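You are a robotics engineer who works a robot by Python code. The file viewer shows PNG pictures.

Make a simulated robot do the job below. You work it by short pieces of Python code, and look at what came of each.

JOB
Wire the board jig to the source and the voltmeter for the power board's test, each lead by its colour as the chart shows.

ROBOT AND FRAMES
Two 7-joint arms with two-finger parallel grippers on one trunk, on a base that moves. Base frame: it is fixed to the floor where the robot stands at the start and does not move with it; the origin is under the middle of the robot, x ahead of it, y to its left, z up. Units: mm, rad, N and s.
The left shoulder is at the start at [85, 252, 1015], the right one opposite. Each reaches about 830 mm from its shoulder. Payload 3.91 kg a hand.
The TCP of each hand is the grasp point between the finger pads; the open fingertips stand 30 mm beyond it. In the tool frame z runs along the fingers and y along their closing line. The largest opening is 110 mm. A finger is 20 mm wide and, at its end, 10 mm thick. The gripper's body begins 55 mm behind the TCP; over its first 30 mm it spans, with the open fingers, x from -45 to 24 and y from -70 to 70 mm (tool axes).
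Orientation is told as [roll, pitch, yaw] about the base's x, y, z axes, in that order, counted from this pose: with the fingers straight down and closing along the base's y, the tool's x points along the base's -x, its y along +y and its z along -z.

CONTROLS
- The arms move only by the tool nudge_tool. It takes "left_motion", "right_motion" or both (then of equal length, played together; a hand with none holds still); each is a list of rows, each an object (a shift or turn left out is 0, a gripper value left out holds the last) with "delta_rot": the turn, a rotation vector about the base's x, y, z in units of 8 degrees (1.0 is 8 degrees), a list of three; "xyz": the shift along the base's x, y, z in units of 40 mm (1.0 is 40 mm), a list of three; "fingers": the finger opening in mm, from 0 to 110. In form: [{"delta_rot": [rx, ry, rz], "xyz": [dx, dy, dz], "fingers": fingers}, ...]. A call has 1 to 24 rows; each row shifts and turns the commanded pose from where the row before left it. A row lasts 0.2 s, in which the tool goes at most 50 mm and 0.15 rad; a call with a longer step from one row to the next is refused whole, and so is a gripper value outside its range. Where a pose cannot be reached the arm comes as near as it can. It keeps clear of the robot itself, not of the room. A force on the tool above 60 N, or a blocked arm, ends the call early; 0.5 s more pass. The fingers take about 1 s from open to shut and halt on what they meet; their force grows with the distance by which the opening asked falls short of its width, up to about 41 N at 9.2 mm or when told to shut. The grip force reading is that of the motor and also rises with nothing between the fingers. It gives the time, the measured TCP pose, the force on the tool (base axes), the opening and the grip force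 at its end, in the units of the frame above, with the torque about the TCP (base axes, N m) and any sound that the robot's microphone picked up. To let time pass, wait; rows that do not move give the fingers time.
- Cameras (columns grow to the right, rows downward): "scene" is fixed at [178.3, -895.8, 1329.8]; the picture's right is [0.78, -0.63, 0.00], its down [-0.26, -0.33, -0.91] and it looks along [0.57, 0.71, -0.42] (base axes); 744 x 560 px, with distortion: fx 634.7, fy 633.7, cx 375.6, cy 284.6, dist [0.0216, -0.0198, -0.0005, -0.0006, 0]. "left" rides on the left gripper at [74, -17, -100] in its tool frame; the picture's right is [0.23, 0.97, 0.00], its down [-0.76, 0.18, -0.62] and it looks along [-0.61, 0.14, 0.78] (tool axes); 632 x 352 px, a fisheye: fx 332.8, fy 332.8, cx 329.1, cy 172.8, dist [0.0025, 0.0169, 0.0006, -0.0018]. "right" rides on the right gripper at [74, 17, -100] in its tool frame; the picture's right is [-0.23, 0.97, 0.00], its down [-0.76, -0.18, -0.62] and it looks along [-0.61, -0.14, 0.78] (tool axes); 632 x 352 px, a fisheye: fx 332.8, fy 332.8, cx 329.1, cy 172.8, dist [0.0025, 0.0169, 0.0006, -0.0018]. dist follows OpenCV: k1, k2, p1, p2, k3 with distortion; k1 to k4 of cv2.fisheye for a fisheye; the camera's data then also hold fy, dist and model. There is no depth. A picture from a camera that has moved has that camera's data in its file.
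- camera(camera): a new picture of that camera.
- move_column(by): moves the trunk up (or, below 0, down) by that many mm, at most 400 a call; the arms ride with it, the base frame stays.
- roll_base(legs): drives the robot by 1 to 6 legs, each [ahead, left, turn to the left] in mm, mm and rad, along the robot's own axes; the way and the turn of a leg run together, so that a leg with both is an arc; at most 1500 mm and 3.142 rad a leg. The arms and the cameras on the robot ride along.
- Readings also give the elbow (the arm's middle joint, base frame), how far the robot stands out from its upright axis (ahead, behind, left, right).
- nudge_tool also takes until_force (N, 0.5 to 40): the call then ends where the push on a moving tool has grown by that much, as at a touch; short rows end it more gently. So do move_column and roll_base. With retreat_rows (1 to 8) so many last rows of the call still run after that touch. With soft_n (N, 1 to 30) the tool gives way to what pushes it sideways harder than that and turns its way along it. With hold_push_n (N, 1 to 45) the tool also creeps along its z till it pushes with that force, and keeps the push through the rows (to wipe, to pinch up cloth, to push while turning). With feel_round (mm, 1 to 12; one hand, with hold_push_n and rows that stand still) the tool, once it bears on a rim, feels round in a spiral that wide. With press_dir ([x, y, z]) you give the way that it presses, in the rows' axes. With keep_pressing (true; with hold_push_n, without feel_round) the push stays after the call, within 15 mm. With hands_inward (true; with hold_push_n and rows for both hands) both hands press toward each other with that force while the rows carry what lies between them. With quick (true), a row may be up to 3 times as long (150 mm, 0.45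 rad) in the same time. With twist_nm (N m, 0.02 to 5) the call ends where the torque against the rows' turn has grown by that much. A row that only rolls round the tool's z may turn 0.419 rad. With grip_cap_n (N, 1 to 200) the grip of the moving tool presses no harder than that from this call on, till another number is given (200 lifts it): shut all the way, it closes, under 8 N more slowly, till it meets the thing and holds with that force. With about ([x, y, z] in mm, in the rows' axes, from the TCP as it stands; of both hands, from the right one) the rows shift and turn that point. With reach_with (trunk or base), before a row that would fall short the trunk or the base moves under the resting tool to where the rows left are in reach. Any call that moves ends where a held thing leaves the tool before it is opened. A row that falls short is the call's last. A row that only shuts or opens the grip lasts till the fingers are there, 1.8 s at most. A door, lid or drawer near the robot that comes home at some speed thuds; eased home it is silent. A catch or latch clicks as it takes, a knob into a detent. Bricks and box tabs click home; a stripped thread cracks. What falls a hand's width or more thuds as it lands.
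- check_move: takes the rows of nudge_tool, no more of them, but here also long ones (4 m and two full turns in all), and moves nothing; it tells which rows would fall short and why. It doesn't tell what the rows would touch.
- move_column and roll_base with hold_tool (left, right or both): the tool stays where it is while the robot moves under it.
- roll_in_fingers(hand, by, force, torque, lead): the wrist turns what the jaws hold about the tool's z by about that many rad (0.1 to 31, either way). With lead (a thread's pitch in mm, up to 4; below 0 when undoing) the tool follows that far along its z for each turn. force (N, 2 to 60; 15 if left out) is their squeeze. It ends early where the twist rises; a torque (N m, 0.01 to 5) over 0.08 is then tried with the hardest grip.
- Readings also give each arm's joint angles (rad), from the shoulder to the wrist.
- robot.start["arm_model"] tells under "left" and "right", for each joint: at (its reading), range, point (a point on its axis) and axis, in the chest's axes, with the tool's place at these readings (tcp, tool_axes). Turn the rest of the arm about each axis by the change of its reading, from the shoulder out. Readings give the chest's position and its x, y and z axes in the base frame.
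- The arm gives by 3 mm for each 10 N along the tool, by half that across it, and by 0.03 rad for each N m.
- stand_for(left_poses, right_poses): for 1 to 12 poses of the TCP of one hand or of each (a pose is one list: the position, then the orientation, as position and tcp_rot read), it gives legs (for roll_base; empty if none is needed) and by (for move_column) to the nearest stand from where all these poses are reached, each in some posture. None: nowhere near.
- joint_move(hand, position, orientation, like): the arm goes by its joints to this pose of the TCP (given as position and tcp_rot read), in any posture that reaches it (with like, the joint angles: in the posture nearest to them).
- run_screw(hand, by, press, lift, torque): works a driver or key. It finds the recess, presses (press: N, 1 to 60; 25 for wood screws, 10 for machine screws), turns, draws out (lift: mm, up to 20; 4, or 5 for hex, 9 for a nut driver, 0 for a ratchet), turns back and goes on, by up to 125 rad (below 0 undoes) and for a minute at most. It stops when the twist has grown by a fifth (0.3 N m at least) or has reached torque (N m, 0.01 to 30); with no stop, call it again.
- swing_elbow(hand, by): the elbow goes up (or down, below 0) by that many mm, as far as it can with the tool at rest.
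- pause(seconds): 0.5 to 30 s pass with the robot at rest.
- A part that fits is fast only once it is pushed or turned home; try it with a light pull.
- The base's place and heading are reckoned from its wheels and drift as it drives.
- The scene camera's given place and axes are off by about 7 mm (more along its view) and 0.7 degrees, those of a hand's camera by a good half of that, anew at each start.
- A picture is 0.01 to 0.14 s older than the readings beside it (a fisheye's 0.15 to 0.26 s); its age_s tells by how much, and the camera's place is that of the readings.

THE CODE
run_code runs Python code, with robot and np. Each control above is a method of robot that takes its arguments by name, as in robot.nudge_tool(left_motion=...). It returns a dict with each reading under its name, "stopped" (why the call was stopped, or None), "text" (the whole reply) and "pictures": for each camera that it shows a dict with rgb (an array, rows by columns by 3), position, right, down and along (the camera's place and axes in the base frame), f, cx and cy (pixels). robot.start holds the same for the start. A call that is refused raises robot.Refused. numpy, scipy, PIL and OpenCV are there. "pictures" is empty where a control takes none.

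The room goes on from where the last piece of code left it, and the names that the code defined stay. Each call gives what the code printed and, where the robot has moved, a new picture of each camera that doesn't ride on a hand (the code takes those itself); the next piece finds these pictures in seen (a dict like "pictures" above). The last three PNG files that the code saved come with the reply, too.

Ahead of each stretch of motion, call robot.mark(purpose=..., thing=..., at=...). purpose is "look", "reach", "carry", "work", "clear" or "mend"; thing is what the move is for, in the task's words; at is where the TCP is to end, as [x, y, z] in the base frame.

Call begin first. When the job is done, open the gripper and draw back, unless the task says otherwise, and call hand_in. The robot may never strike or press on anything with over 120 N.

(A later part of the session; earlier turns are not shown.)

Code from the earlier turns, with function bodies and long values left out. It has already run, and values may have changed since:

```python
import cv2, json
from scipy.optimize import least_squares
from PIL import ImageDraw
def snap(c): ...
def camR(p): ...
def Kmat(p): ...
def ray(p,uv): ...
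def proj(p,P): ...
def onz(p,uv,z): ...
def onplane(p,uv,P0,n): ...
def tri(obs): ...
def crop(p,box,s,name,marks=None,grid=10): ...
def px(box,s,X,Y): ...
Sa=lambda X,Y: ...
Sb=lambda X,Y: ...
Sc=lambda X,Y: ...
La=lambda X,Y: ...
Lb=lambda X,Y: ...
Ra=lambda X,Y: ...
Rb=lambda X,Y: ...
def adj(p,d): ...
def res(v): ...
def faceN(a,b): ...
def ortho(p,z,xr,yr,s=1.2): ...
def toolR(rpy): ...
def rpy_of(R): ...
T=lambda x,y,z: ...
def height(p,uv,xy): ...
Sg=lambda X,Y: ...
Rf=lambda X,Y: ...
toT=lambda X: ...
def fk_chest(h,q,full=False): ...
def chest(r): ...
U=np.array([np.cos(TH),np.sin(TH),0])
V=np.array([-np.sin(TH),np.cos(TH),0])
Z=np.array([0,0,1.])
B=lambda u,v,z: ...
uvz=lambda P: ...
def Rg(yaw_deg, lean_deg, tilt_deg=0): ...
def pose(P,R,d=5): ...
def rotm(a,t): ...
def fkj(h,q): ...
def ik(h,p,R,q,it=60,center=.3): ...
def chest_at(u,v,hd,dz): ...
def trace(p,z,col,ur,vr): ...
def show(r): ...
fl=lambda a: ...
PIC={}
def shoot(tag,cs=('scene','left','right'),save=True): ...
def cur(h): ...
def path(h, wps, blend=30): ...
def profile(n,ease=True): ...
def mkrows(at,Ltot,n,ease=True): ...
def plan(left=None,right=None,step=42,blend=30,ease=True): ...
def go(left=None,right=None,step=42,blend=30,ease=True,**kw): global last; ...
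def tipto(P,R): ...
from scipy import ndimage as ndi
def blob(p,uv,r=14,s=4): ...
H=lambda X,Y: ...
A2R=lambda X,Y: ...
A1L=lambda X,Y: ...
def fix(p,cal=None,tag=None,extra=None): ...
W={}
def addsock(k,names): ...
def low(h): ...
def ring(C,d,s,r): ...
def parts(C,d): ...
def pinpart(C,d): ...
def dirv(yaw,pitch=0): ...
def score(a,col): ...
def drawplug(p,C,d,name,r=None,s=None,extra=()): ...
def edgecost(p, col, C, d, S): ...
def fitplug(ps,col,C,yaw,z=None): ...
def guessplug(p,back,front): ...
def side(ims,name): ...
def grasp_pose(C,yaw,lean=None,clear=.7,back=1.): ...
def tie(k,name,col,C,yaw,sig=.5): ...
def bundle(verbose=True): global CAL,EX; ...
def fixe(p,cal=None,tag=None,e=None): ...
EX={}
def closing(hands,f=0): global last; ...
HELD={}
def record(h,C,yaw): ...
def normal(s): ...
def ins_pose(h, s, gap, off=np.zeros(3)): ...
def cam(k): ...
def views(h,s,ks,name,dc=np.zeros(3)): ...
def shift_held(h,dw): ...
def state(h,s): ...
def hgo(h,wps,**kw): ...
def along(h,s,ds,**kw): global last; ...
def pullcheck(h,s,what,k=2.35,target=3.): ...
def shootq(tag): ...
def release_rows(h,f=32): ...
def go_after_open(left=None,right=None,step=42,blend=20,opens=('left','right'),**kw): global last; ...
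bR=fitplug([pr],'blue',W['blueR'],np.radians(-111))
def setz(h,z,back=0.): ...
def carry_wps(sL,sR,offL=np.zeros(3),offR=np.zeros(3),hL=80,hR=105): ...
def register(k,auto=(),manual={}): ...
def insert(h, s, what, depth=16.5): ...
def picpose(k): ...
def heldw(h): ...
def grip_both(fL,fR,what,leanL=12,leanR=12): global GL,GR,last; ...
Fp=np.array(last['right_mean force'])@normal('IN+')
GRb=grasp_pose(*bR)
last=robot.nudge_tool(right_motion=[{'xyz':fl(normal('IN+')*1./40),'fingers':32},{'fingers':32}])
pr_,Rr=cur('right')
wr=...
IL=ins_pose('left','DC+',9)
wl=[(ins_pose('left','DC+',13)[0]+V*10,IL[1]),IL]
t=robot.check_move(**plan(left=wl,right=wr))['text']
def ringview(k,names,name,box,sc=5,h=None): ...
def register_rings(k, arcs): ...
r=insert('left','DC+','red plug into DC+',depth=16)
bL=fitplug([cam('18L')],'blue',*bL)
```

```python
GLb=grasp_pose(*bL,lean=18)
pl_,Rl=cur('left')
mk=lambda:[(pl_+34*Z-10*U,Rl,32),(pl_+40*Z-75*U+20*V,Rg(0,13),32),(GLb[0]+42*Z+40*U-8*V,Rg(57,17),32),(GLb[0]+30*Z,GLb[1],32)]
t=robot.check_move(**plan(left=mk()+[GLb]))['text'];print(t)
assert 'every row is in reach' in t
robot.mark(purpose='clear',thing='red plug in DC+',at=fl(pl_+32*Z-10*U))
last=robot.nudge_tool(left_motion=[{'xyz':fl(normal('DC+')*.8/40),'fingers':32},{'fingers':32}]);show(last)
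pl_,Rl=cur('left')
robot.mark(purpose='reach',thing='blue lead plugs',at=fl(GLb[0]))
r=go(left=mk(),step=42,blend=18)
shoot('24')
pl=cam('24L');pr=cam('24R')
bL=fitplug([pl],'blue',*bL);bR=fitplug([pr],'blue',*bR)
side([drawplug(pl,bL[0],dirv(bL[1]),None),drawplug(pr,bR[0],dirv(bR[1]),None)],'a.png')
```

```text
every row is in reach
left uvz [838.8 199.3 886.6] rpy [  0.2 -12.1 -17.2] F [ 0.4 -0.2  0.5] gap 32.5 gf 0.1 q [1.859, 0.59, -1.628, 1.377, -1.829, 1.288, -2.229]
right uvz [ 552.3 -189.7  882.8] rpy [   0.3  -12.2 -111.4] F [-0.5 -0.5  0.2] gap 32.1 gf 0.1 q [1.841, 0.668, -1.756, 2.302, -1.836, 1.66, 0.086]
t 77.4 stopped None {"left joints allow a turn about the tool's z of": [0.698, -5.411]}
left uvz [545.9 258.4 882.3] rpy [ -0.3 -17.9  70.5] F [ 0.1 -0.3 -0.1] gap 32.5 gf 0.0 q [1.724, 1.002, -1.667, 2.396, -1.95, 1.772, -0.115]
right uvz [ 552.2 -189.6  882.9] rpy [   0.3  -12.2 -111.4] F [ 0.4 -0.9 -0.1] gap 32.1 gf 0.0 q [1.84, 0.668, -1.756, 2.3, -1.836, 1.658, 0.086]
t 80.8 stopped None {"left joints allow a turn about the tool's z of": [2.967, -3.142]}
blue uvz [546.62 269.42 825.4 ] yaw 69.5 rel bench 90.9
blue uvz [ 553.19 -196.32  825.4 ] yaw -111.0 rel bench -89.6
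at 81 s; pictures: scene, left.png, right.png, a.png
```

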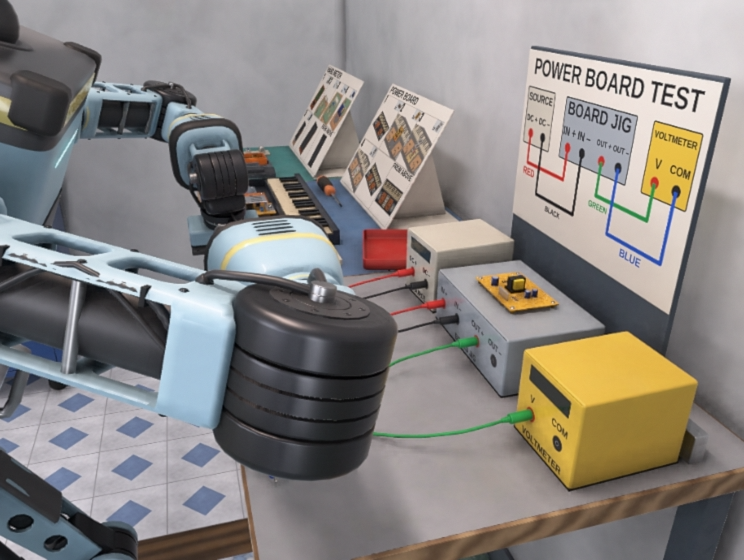

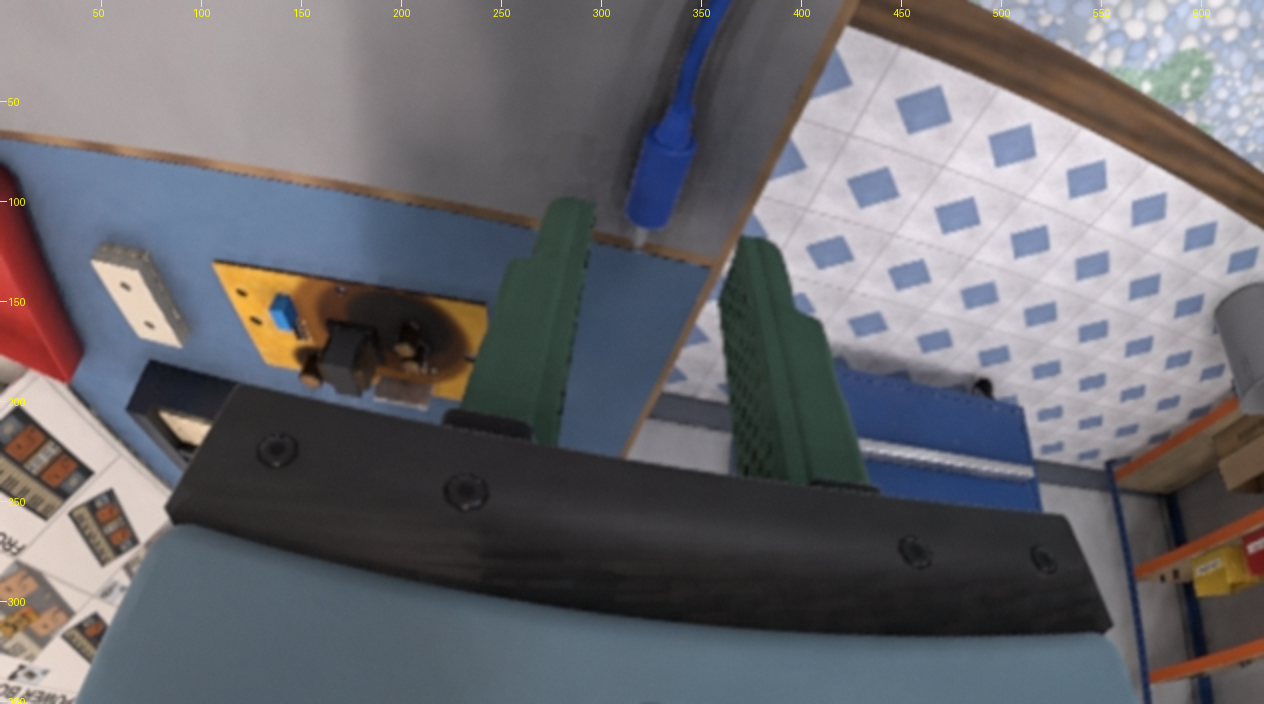

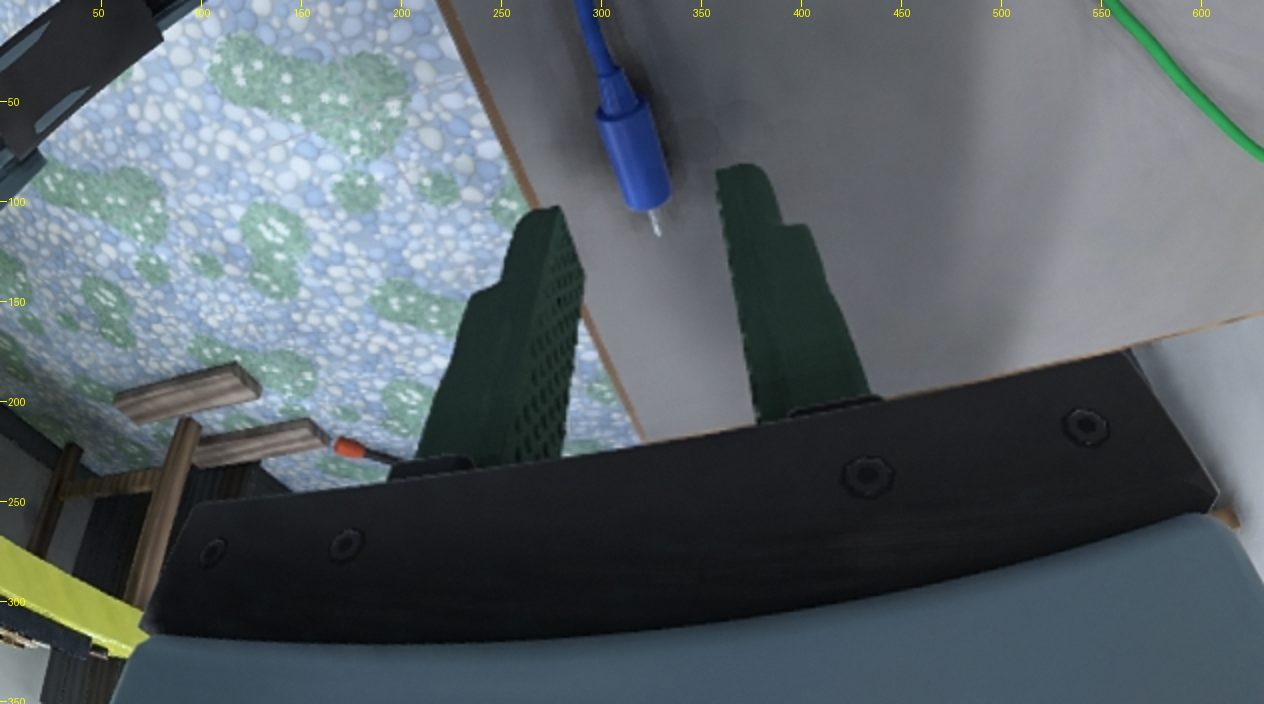

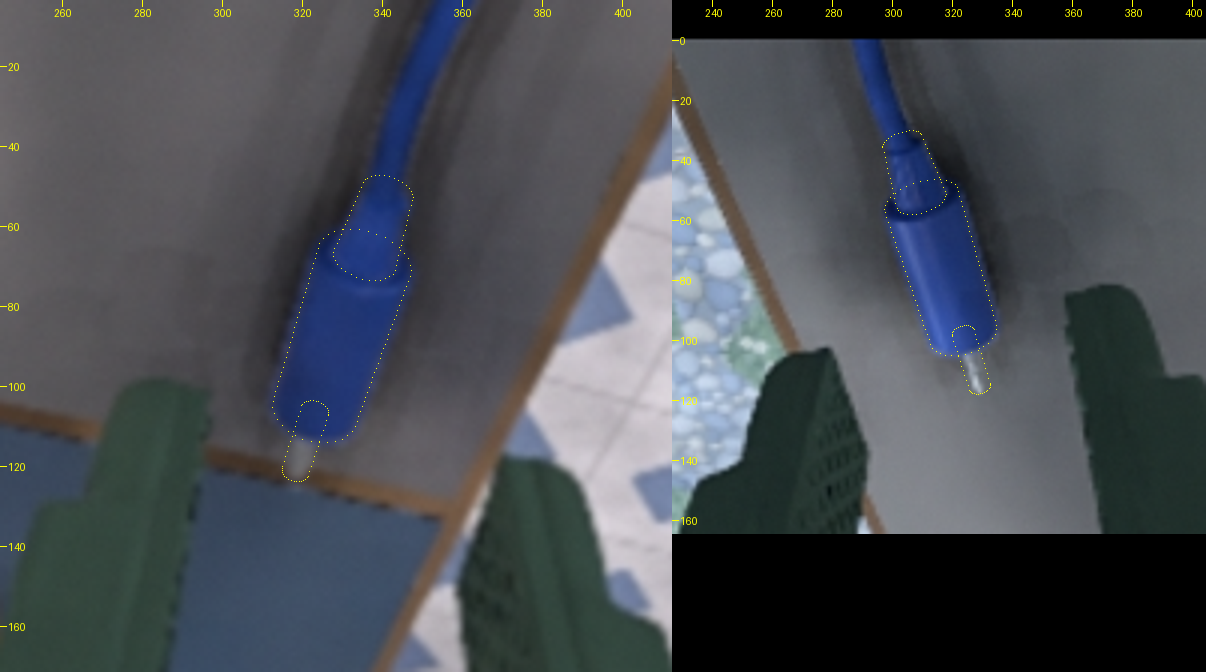

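```python
grip_both(bL,bR,'blue lead plugs',18,12)
shootq('25');REF={'left':('25L',last),'right':('25R',last)}
side([drawplug(cam('25'+h[0].upper()),*heldw(h),None,r=70,s=5) for h in('left','right')],'b.png')
```

```text
left uvz [546.3 259.4 851. ] rpy [  0.1 -18.1  69.5] F [1.  1.3 3.8] gap 28.1 gf 0.0 q [1.665, 0.986, -1.707, 2.353, -2.035, 1.73, -0.138]
right uvz [ 552.8 -188.8  849.7] rpy [  -0.1  -12.1 -111.3] F [-1.1 -1.8  5.4] gap 28.0 gf 0.0 q [1.78, 0.661, -1.796, 2.253, -1.913, 1.62, 0.063]
t 81.7 stopped None {"left joints allow a turn about the tool's z of": [2.967, -3.316], "right joints allow a turn about the tool's z of": [3.142, -3.142]}
819.3549013324176 818.2440353703953 [546.78 259.53 851.22] [ 553.15 -189.31  851.32]
left dz 0.38999999999999996
right dz 0.8700000000000001
left uvz [546.6 259.2 851. ] rpy [ -0.1 -17.6  69.4] F [ 1.1 -0.2  2.8] gap 11.4 gf 41.1 q [1.665, 0.991, -1.703, 2.354, -2.033, 1.721, -0.143]
right uvz [ 552.9 -188.8  849.7] rpy [   0.   -12.1 -111.3] F [ 0.3 -1.2  3.1] gap 11.3 gf 40.8 q [1.78, 0.661, -1.796, 2.257, -1.915, 1.62, 0.065]
t 82.8 stopped None {'left_mean force': [0.72, -0.37, 3.46], 'right_mean force': [-0.19, -0.4, 3.92], "left joints allow a turn about the tool's z of": [2.967, -3.316], "right joints allow a turn about the tool's z of": [3.142, -3.142]}
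819.3657119228575 818.2674833912448
left held [-1.99  0.   27.49] 17.58973664766834
right held [-2.26  0.   25.34] 12.146705256773451
at 83 s; pictures: scene, b.png
```

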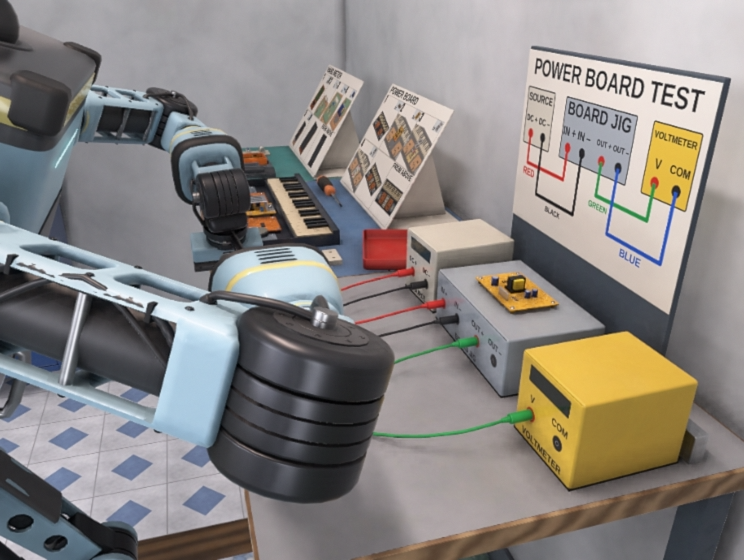

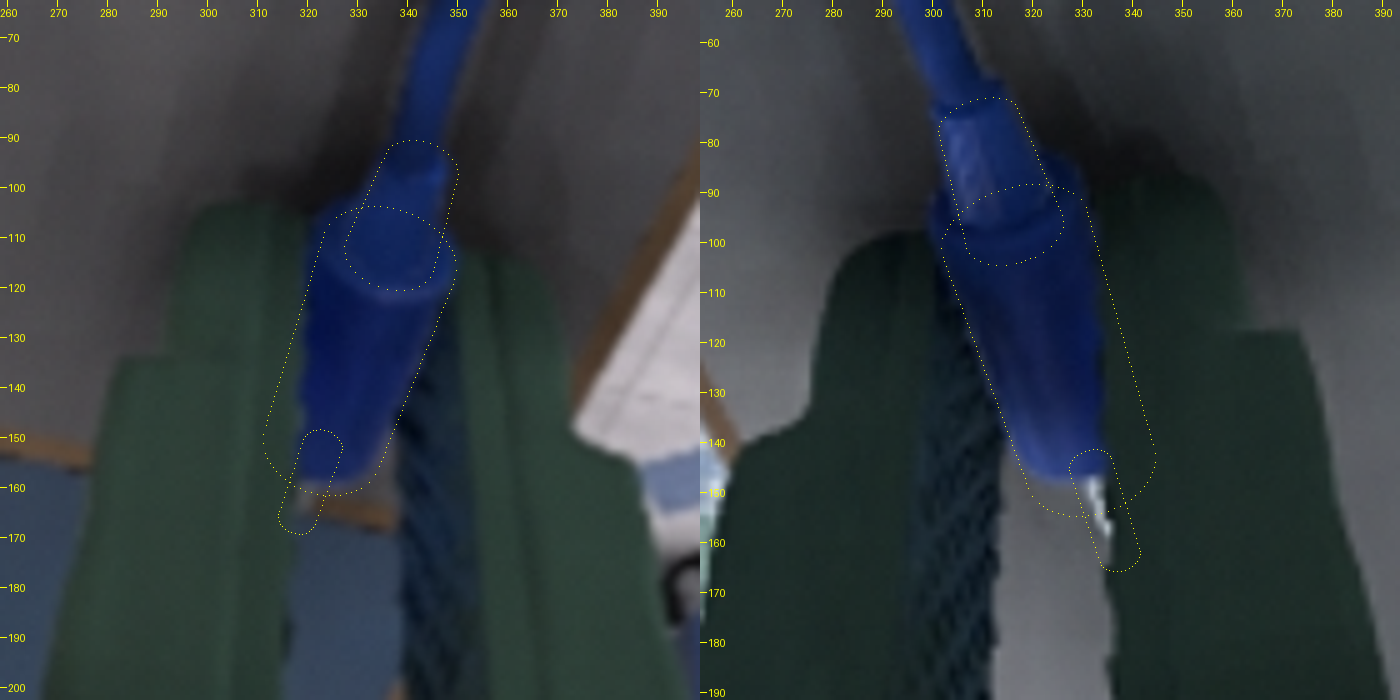

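```python
def fit_front(h,k,yfront,dz=0.):
    c,d=HELD[h];lam=np.arctan2(d[2],-d[0]);p=cam(k);t,R=picpose(k)
    best=None
    for x in np.arange(-6,6,.05):
        cc=np.array([x,c[1],30-(6-(10-x)*np.sin(lam))/np.cos(lam)+dz]);y=proj(p,parts(t+R@cc,R@d)[0])[:,1].max()
        if best is None or abs(y-yfront-1.2)<best[0]: best=(abs(y-yfront-1.2),cc)
    HELD[h]=(best[1],d);print(h,best[1])
HELD['left'][0][1]=.9;HELD['right'][0][1]=1.0
fit_front('left','25L',158.5);fit_front('right','25R',147.5)
wl,wr=carry_wps('OUT-','COM',hL=115,hR=100)
wl[0]=(wl[0][0]-15*V,wl[0][1])
print([uvz(w[0]).round() for w in wl],[uvz(w[0]).round() for w in wr])
(aL,LL),(aR,LR)=path('left',wl,30),path('right',wr,30)
for s in np.linspace(0,1,14):
    (p1,R1,_),(p2,R2,_)=aL(s*LL),aR(s*LR)
    e1=p1+R1@(HELD['left'][0]-25*HELD['left'][1]);e2=p2+R2@(HELD['right'][0]-25*HELD['right'][1])
    print(round(s,2),np.linalg.norm(e1-e2).round(),uvz(e1).round(),uvz(e2).round(),'cams',np.linalg.norm(p1+R1@[74,-17,-100]-p2-R2@[74,17,-100]).round())
t=robot.check_move(**plan(left=wl,right=wr,step=40))['text'];print(t)
```

```text
left [-0.45  0.9  27.02]
right [ 0.85  1.   25.83]
[array([547., 244., 920.]), array([752.,  56., 966.]), array([ 797., -111.,  892.]), array([ 822., -111.,  886.])] [array([ 553., -189.,  910.]), array([ 749., -244.,  950.]), array([ 792., -289.,  892.]), array([ 816., -289.,  886.])]
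0.0 411.0 [546. 243. 825.] [ 554. -168.  824.] cams 254.0
0.08 401.0 [545. 233. 872.] [ 554. -169.  868.] cams 242.0
0.15 388.0 [559. 214. 898.] [ 568. -173.  888.] cams 227.0
0.23 370.0 [585. 188. 904.] [ 591. -181.  893.] cams 209.0
0.31 352.0 [612. 162. 911.] [ 614. -189.  898.] cams 195.0
0.38 335.0 [639. 137. 917.] [ 637. -198.  904.] cams 185.0
0.46 319.0 [666. 112. 924.] [ 661. -207.  909.] cams 179.0
0.54 304.0 [694.  87. 930.] [ 684. -216.  914.] cams 176.0
0.62 289.0 [721.  63. 937.] [ 708. -225.  919.] cams 176.0
0.69 268.0 [742.  31. 932.] [ 730. -236.  920.] cams 171.0
0.77 242.0 [753. -10. 913.] [ 743. -251.  907.] cams 163.0
0.85 217.0 [764. -50. 894.] [ 754. -267.  890.] cams 156.0
0.92 192.0 [775. -91. 876.] [ 766. -282.  874.] cams 151.0
1.0 179.0 [ 806. -110.  861.] [ 796. -288.  861.] cams 147.0
every row is in reach
at 83 s; pictures: scene
```

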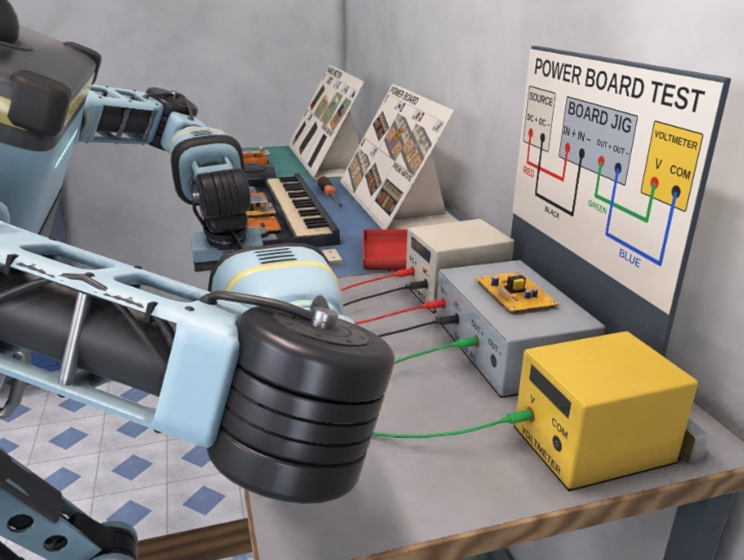

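```python
wl[2]=(wl[2][0]+26*Z+4*V,wl[2][1]);wr[2]=(wr[2][0]+16*Z,wr[2][1])
wl.insert(3,(wl[3][0]-normal('OUT-')*10+2*Z,wl[3][1]));wr.insert(3,(wr[3][0]-normal('COM')*10+2*Z,wr[3][1]))
t=robot.check_move(**plan(left=wl,right=wr,step=38))['text'];print(t)
assert 'every row is in reach' in t
robot.mark(purpose='carry',thing='blue lead plugs',at=fl(wl[-1][0]))
r=go(left=wl,right=wr,step=38,blend=30)
shoot('26');REF={'left':('26L',last),'right':('26R',last)}
```

```text
every row is in reach
left uvz [ 821.7 -110.4  886.6] rpy [  0.5 -17.9 -21.5] F [-0.7  0.5 -1.3] gap 11.4 gf 40.6 q [1.866, -0.183, -1.676, 0.888, -1.915, 1.295, -1.993]
right uvz [ 817.8 -290.3  887.9] rpy [ -0.3 -12.1 -19.7] F [-0.9 -0.8  0.3] gap 11.3 gf 40.8 q [1.927, 0.744, -1.719, 1.496, -1.761, 1.216, -2.377]
t 86.9 stopped None {"left joints allow a turn about the tool's z of": [1.047, -5.236], "right joints allow a turn about the tool's z of": [5.411, -0.524]}
at 87 s; pictures: scene, scene.png, left.png, right.png
```

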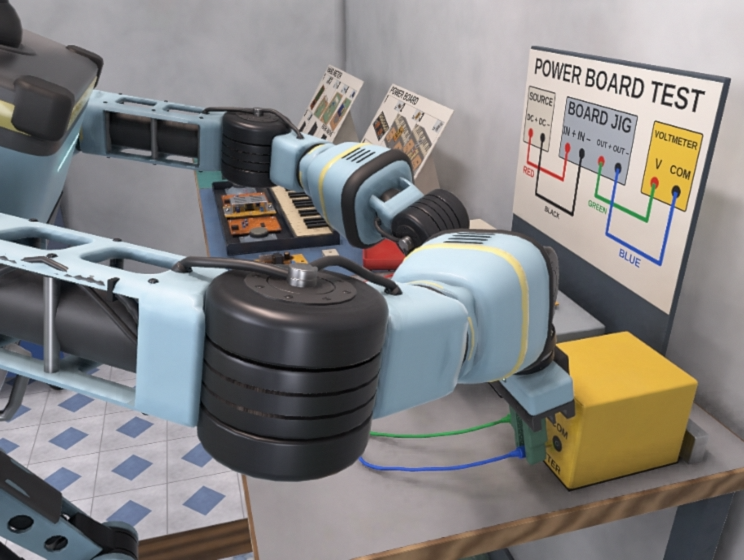

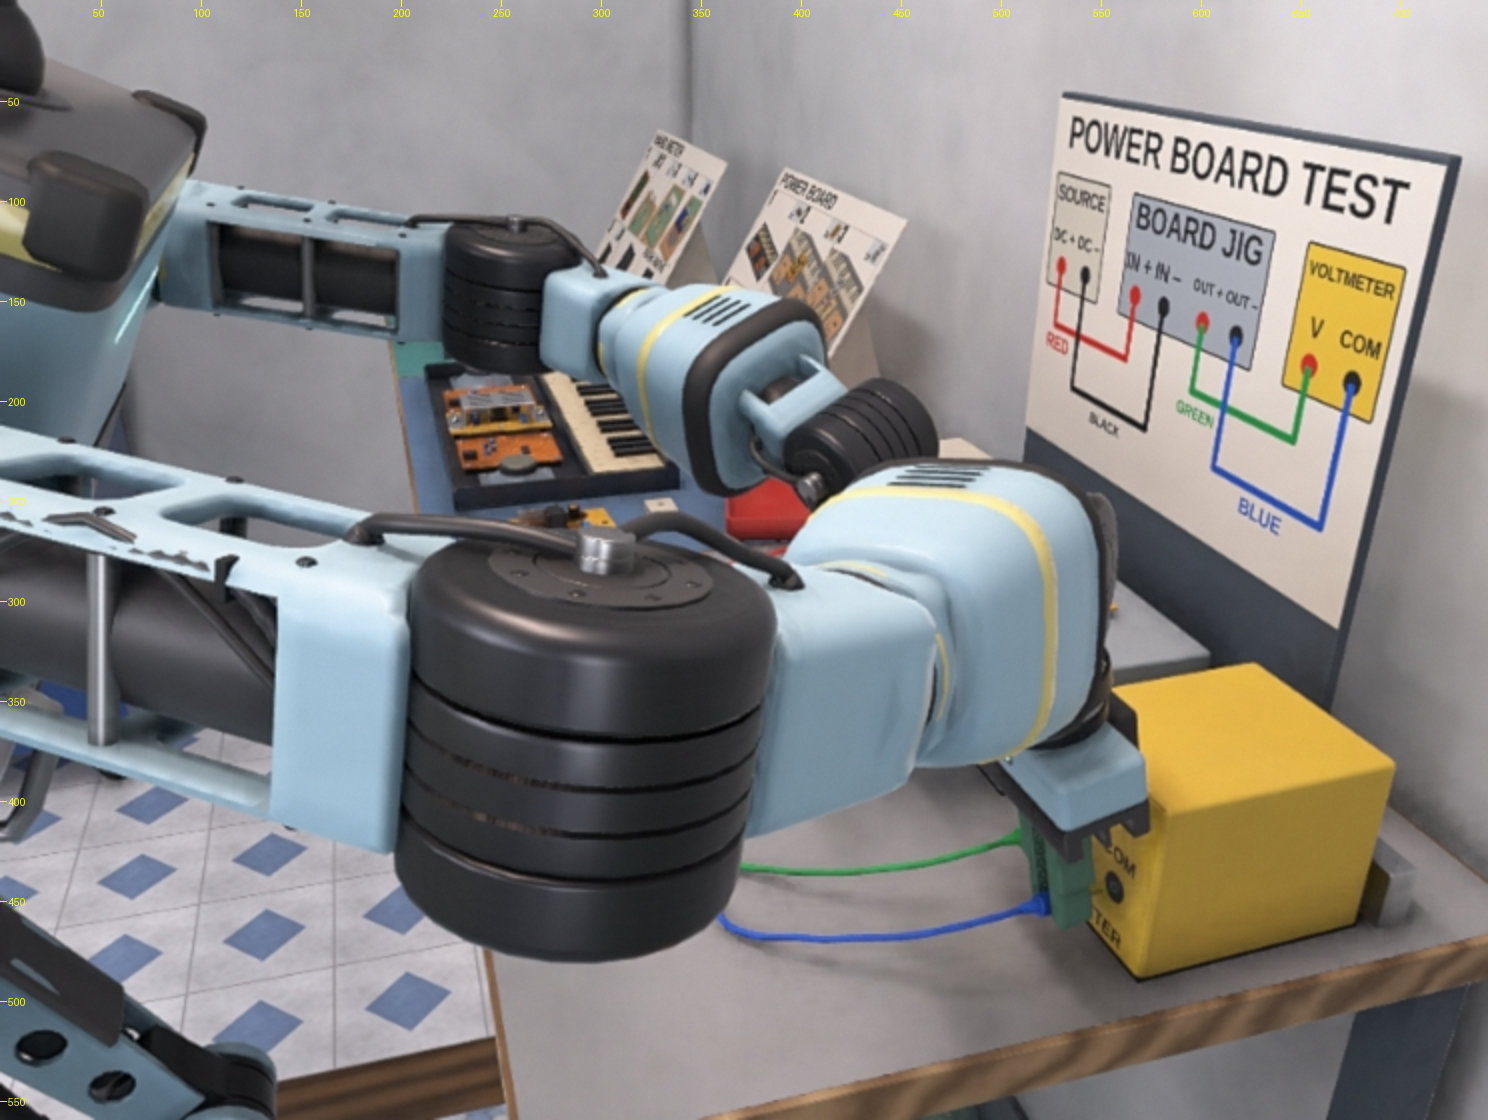

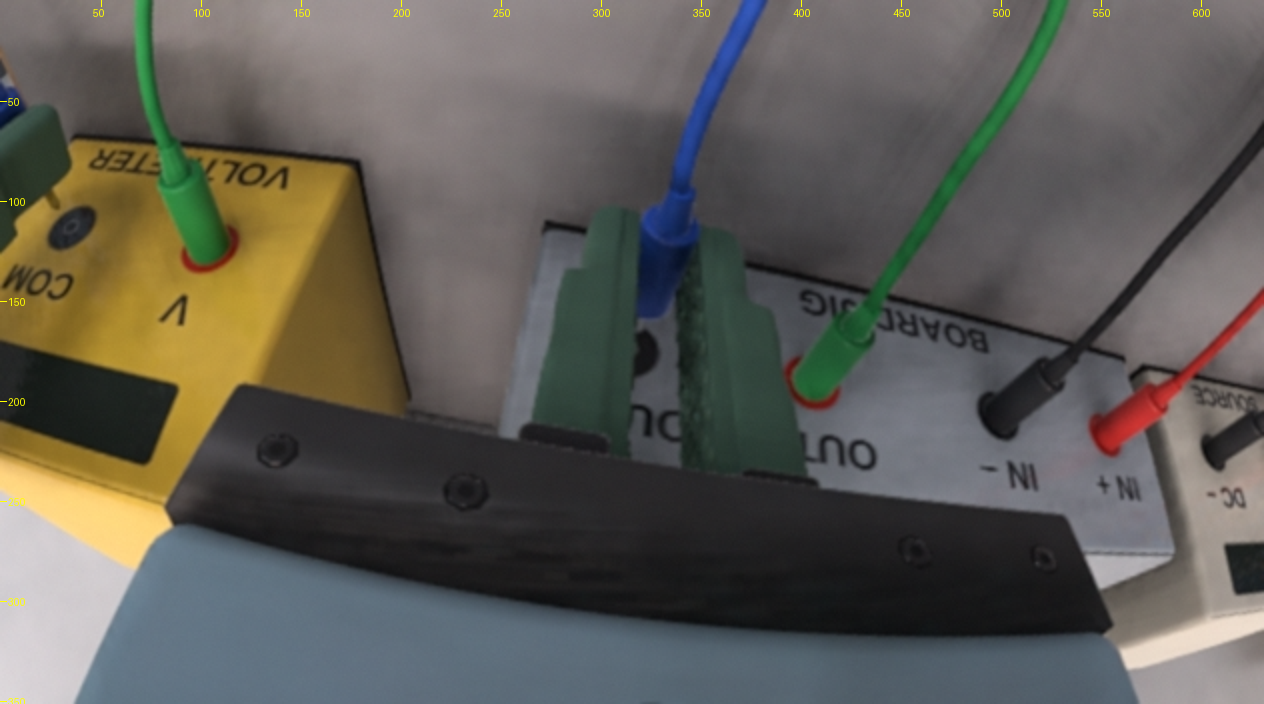

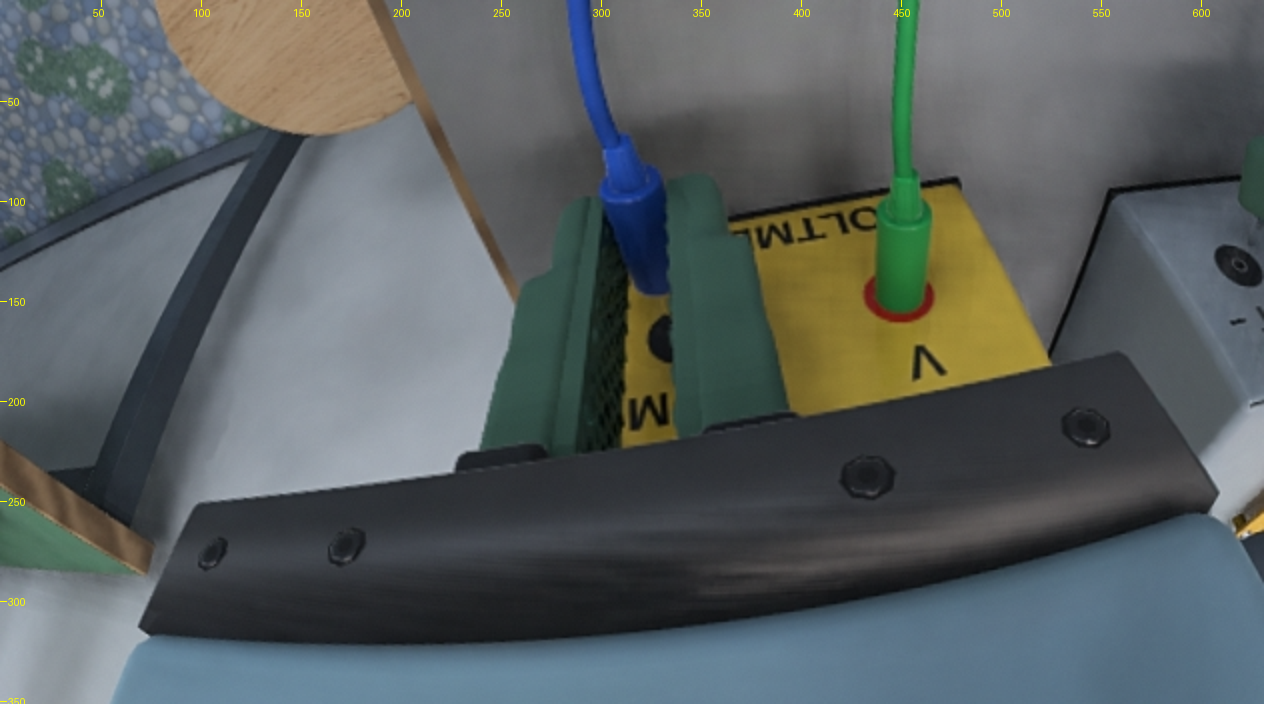

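```python
register_rings('26L',{'COM':(-90,200),'V':(-10,150),'OUT-':(-60,70),'OUT+':(40,170),'IN-':(60,200)})
register_rings('26R',{'COM':(110,240),'V':(0,180),'OUT-':(40,280)})
views('right','COM',['26R','26L','26S'],'a.png');views('left','OUT-',['26L','26R'],'b.png')
```

```text
26L 75 corr [ 0.31  0.65 -0.41] [-0.11  0.05  0.32] radius 8.837951765275303 rms 0.7440795642545163
26R 52 corr [-0.86  0.95  0.46] [-0.19  0.1   0.05] radius 8.987619300379686 rms 0.6100140902424784
26R (259, 78) 4 offset 0
26L (-25, 50) 6 offset 600
26S (520, 417) 11 offset 1188
right tip-socket [-9.8  -1.01  1.44] dir [ 1.    0.03 -0.  ]
26L (250, 92) 4 offset 0
26R (579, 70) 6 offset 552
left tip-socket [-9.35  0.82 -0.23] dir [1.   0.01 0.  ]
at 87 s; pictures: a.png, b.png
```

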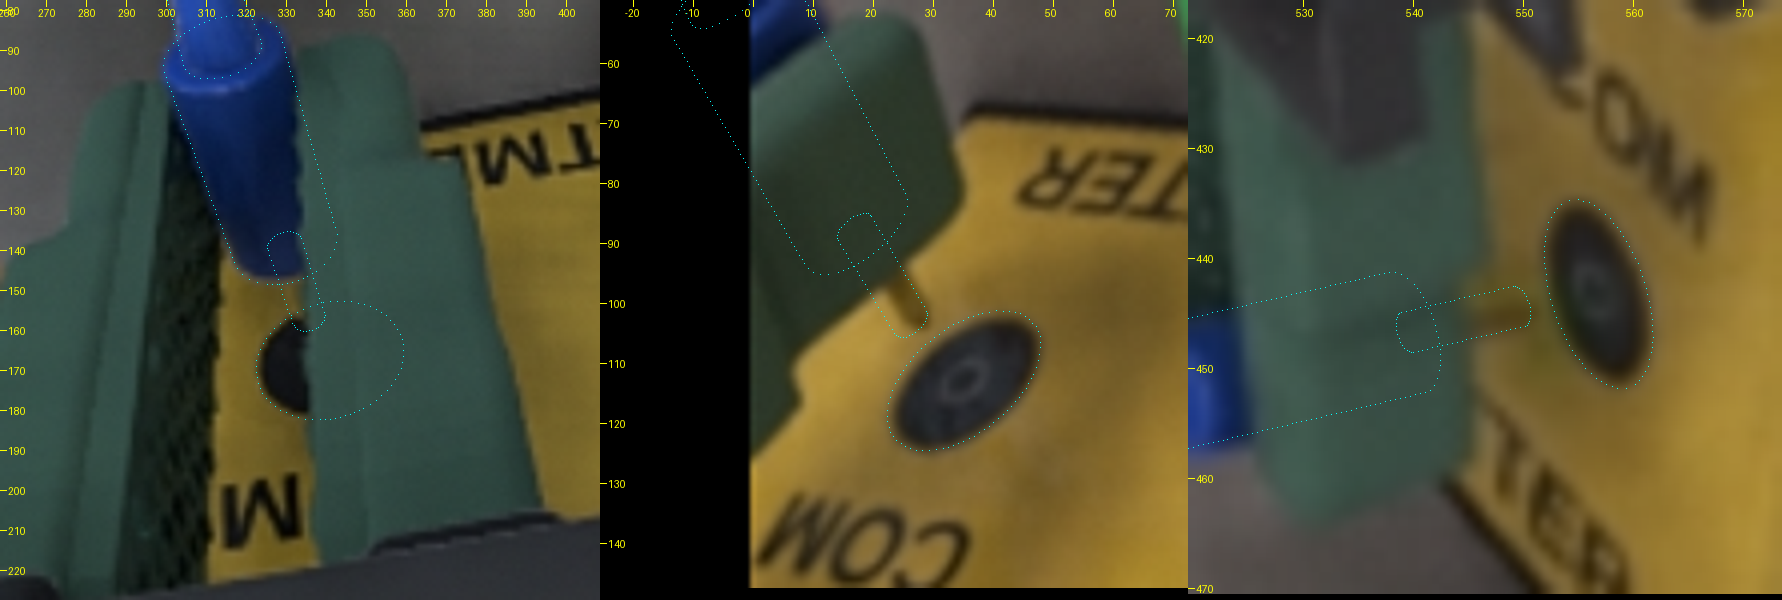

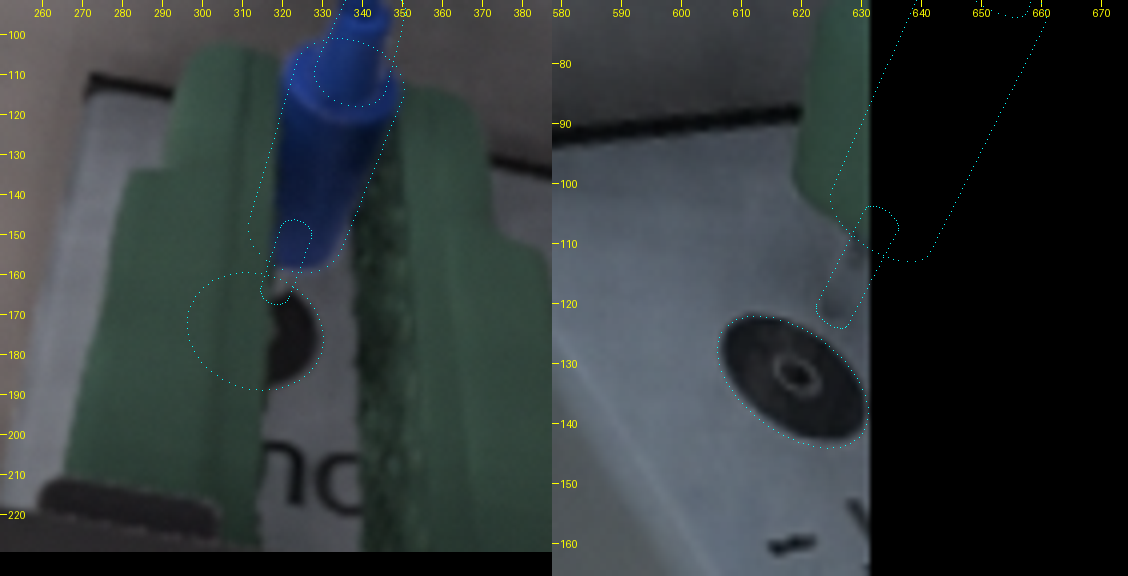

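```python
shift_held('right',-.5*Z+.3*U)
r=insert('right','COM','blue plug into COM',depth=16.3)
assert 'snap' in str(r.get('heard'))
pullcheck('right','COM','blue plug in COM',k=2.4)
Fp=np.array(last['right_mean force'])@normal('COM');print(Fp)
if Fp>1.8:
    robot.mark(purpose='clear',thing='blue plug in COM',at=fl(cur('right')[0]))
    last=robot.nudge_tool(right_motion=[{'xyz':fl(normal('COM')*.8/40),'fingers':32},{'fingers':32}]);show(last)
shootq('27');REF={'left':('27L',last),'right':('27R',last)}
register_rings('27L',{'V':(-10,150),'OUT-':(-60,70),'OUT+':(40,170),'IN-':(60,200)})
register_rings('27R',{'COM':(20,170),'V':(0,180),'OUT-':(40,280)})
views('left','OUT-',['27L','27R'],'b.png');crop(PIC['27R'],(200,40,632,260),3,'a.png',grid=0)
```

```text
left uvz [ 820.8 -111.1  886.6] rpy [  0.5 -17.9 -21.5] F [-0.2  1.1 -0.5] gap 11.4 gf 41.2 q [1.866, -0.182, -1.676, 0.888, -1.915, 1.297, -1.991]
right uvz [ 837.9 -288.8  887. ] rpy [ -0.3 -11.6 -19.1] F [-10.1  -1.    2.7] gap 11.3 gf 40.6 q [1.918, 0.681, -1.705, 1.368, -1.73, 1.222, -2.456]
t 88.6 stopped None {"right joints allow a turn about the tool's z of": [5.585, -0.524], 'heard': 'snap'}
right COM depth 11.5 lat -0.7 up -0.1 F [-10.15  -0.97   2.7 ] T [-0.03  0.13  0.  ]
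right COM depth 11.5 lat -0.6 up -0.0 F [ 4.92 -2.15  1.1 ] T [-0.04 -0.14 -0.07]
   mean F [ 3.6  -1.19  1.31] None None
3.562600560934523
left uvz [ 822.1 -110.2  886.3] rpy [  0.5 -17.9 -21.4] F [ 0.5 -0.2  0.4] gap 11.4 gf 40.9 q [1.866, -0.182, -1.676, 0.89, -1.915, 1.297, -1.991]
right uvz [ 838.6 -288.3  887.2] rpy [ -0.1 -12.  -19.3] F [-0.4 -0.1  0.3] gap 32.5 gf 0.0 q [1.918, 0.689, -1.703, 1.386, -1.738, 1.215, -2.442]
t 90.7 stopped None {"right joints allow a turn about the tool's z of": [5.585, -0.524]}
27L 47 corr [ 0.25  0.17 -0.62] [-0.12  0.07  0.19] radius 8.810733747914162 rms 0.9297532788879008
27R 51 corr [0.29 0.14 0.49] [ 0.   -0.03 -0.14] radius 8.86423052747065 rms 0.7102188386682647
27L (250, 92) 4 offset 0
27R (588, 40) 6 offset 552
left tip-socket [-9.45  0.83 -0.41] dir [1.   0.01 0.  ]
at 91 s; pictures: scene, b.png, a.png
```

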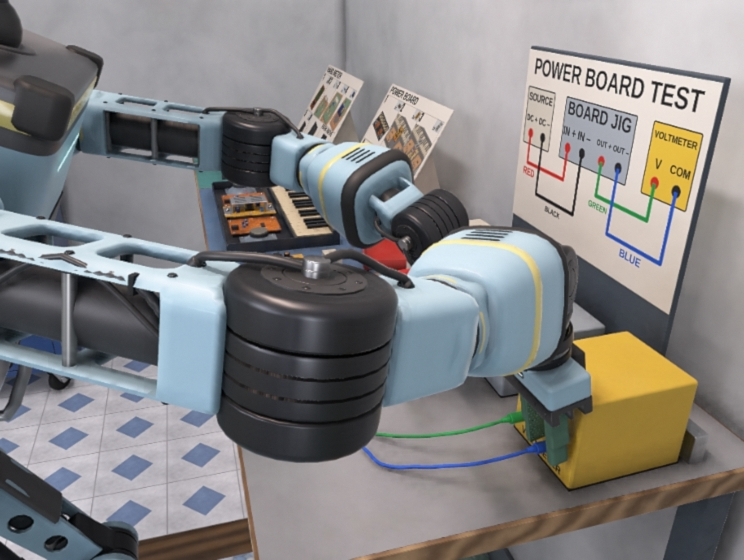

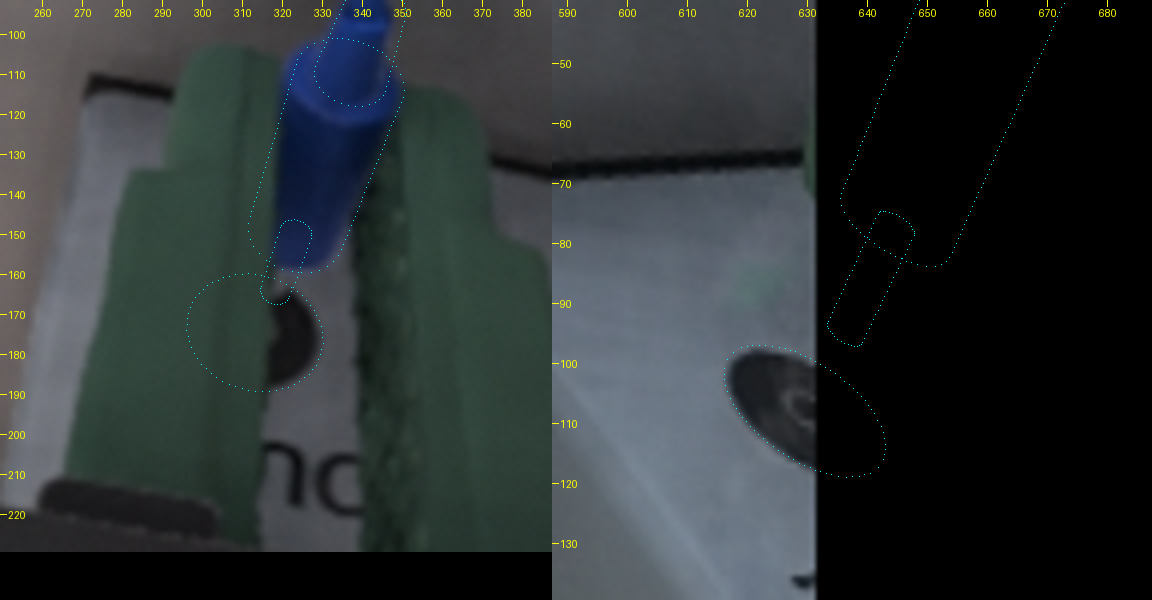

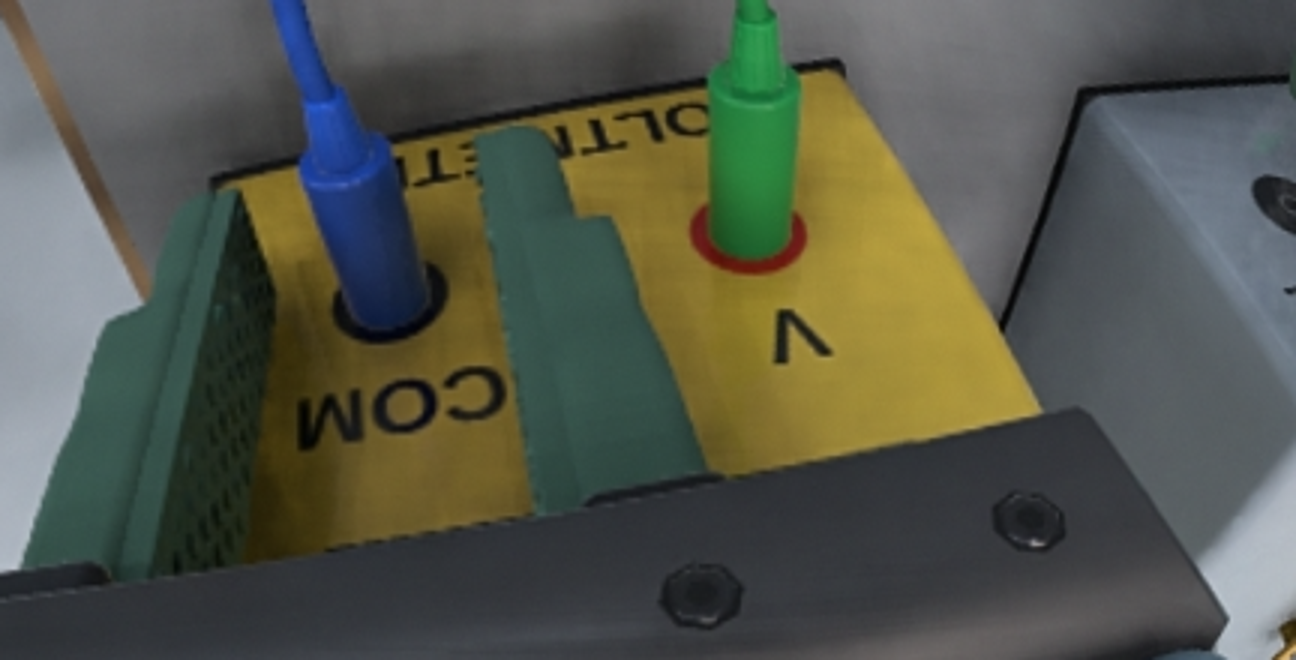

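```python
shift_held('left',.2*Z-.2*V)
r=insert('left','OUT-','blue plug into OUT-',depth=16.5)
if 'snap' in str(r.get('heard')): pullcheck('left','OUT-','blue plug in OUT-',k=2.2)
shootq('28');REF={'left':('28L',last),'right':('28R',last)}
register_rings('28L',{'V':(-10,150),'OUT+':(40,170),'IN-':(60,200)})
views('left','OUT-',['28L','28R'],'b.png')
```

```text
left uvz [ 845.2 -111.7  886.7] rpy [  0.7 -17.4 -21.4] F [-9.3  2.   1.8] gap 11.4 gf 41.5 q [1.857, -0.265, -1.658, 0.668, -1.883, 1.272, -2.131]
right uvz [ 837.4 -287.7  887.7] rpy [ -0.1 -12.1 -19.3] F [ 0.1  0.8 -0.9] gap 32.5 gf 0.0 q [1.918, 0.689, -1.705, 1.386, -1.738, 1.215, -2.442]
t 92.6 stopped None {"left joints allow a turn about the tool's z of": [0.873, -5.236], 'heard': 'snap'}
left OUT- depth 13.0 lat -0.9 up 0.3 F [-9.25  1.96  1.8 ] T [0.05 0.16 0.08]
left OUT- depth 13.1 lat -0.8 up 0.3 F [1.23 0.7  2.9 ] T [ 0.02 -0.12 -0.01]
   mean F [2.28 0.44 2.28] None None
28L 35 corr [ 0.41 -0.51 -0.89] [-0.08  0.04 -0.01] radius 9.072399049218943 rms 0.3044330250382525
28L (250, 92) 4 offset 0
28R (577, 74) 6 offset 552
left tip-socket [12.59  0.19  1.03] dir [1.   0.01 0.01]
at 93 s; pictures: scene, b.png
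```

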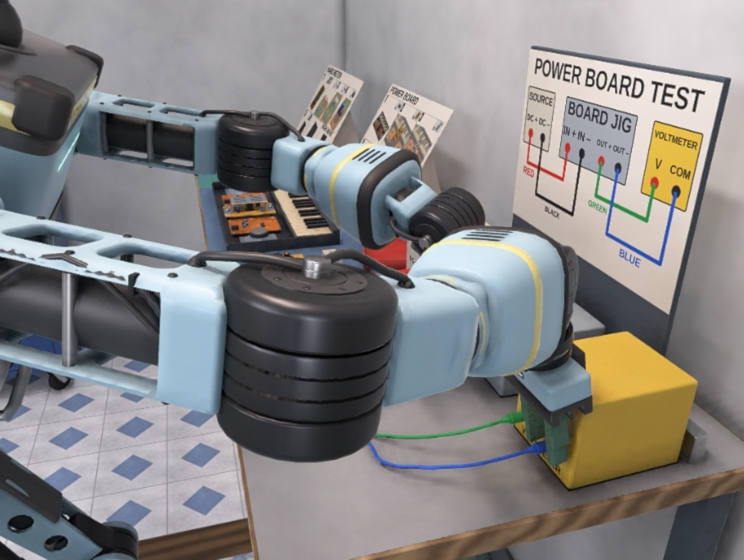

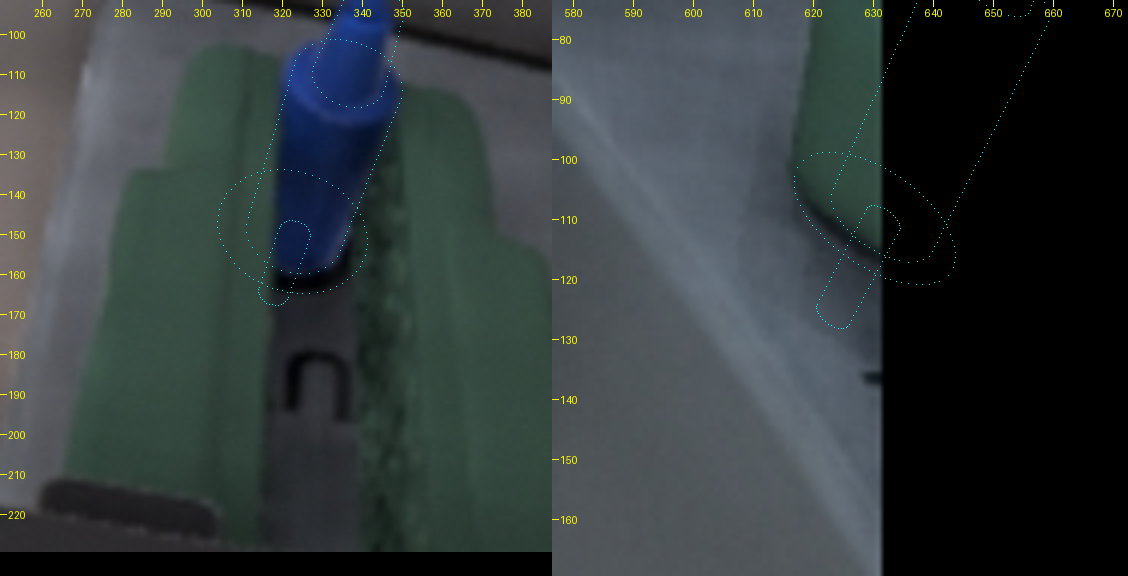

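```python
pl_,Rl=cur('left');pr_,Rr=cur('right')
EL=B(680,90,1030);ER=B(670,-210,1030)
mk=lambda:dict(left=[(pl_+40*Z-12*U,Rl,32),(EL,Rg(-21.4,15),110)],right=[(pr_+40*Z-10*U,Rr,32),(ER,Rg(-21.4,15),110)])
t=robot.check_move(**plan(**mk()))['text'];print(t)
assert 'every row is in reach' in t
robot.mark(purpose='clear',thing='blue lead',at=fl(EL))
last=robot.nudge_tool(left_motion=[{'xyz':fl(normal('OUT-')*.7/40),'fingers':32},{'fingers':32}]);show(last)
pl_,Rl=cur('left');pr_,Rr=cur('right')
m=plan(**mk(),step=38,blend=18)
for k in m:
    z=0
    for row in m[k]:
        z+=row['xyz'][2]*40;row['fingers']=32. if z<55 else 110.
last=robot.nudge_tool(**m);show(last)
shoot('29')
```

```text
every row is in reach
left uvz [ 842.2 -111.9  886.5] rpy [  0.2 -18.2 -21.5] F [-0.6 -0.  -0.5] gap 32.5 gf 0.1 q [1.857, -0.243, -1.663, 0.721, -1.894, 1.262, -2.103]
right uvz [ 837.5 -288.6  886.9] rpy [ -0.1 -12.  -19.3] F [0.7 0.2 0.1] gap 32.5 gf 0.1 q [1.918, 0.689, -1.705, 1.386, -1.738, 1.215, -2.442]
t 94.2 stopped None {"left joints allow a turn about the tool's z of": [0.873, -5.236]}
left uvz [ 680.5   90.  1030.1] rpy [  0.1 -15.  -21.4] F [ 0.8  0.1 -0.3] gap 109.8 gf 0.1 q [2.1, 0.588, -1.527, 2.044, -1.707, 1.595, -1.684]
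right uvz [ 670.4 -209.2 1029.6] rpy [ -0.2 -15.  -21.5] F [-0.3 -0.2  0.6] gap 109.7 gf 0.1 q [2.155, 0.836, -1.59, 2.155, -1.677, 1.532, -1.822]
t 96.7 stopped None {"left joints allow a turn about the tool's z of": [1.222, -4.712], "right joints allow a turn about the tool's z of": [4.887, -1.047]}
at 97 s; pictures: scene, scene.png, left.png, right.png
```

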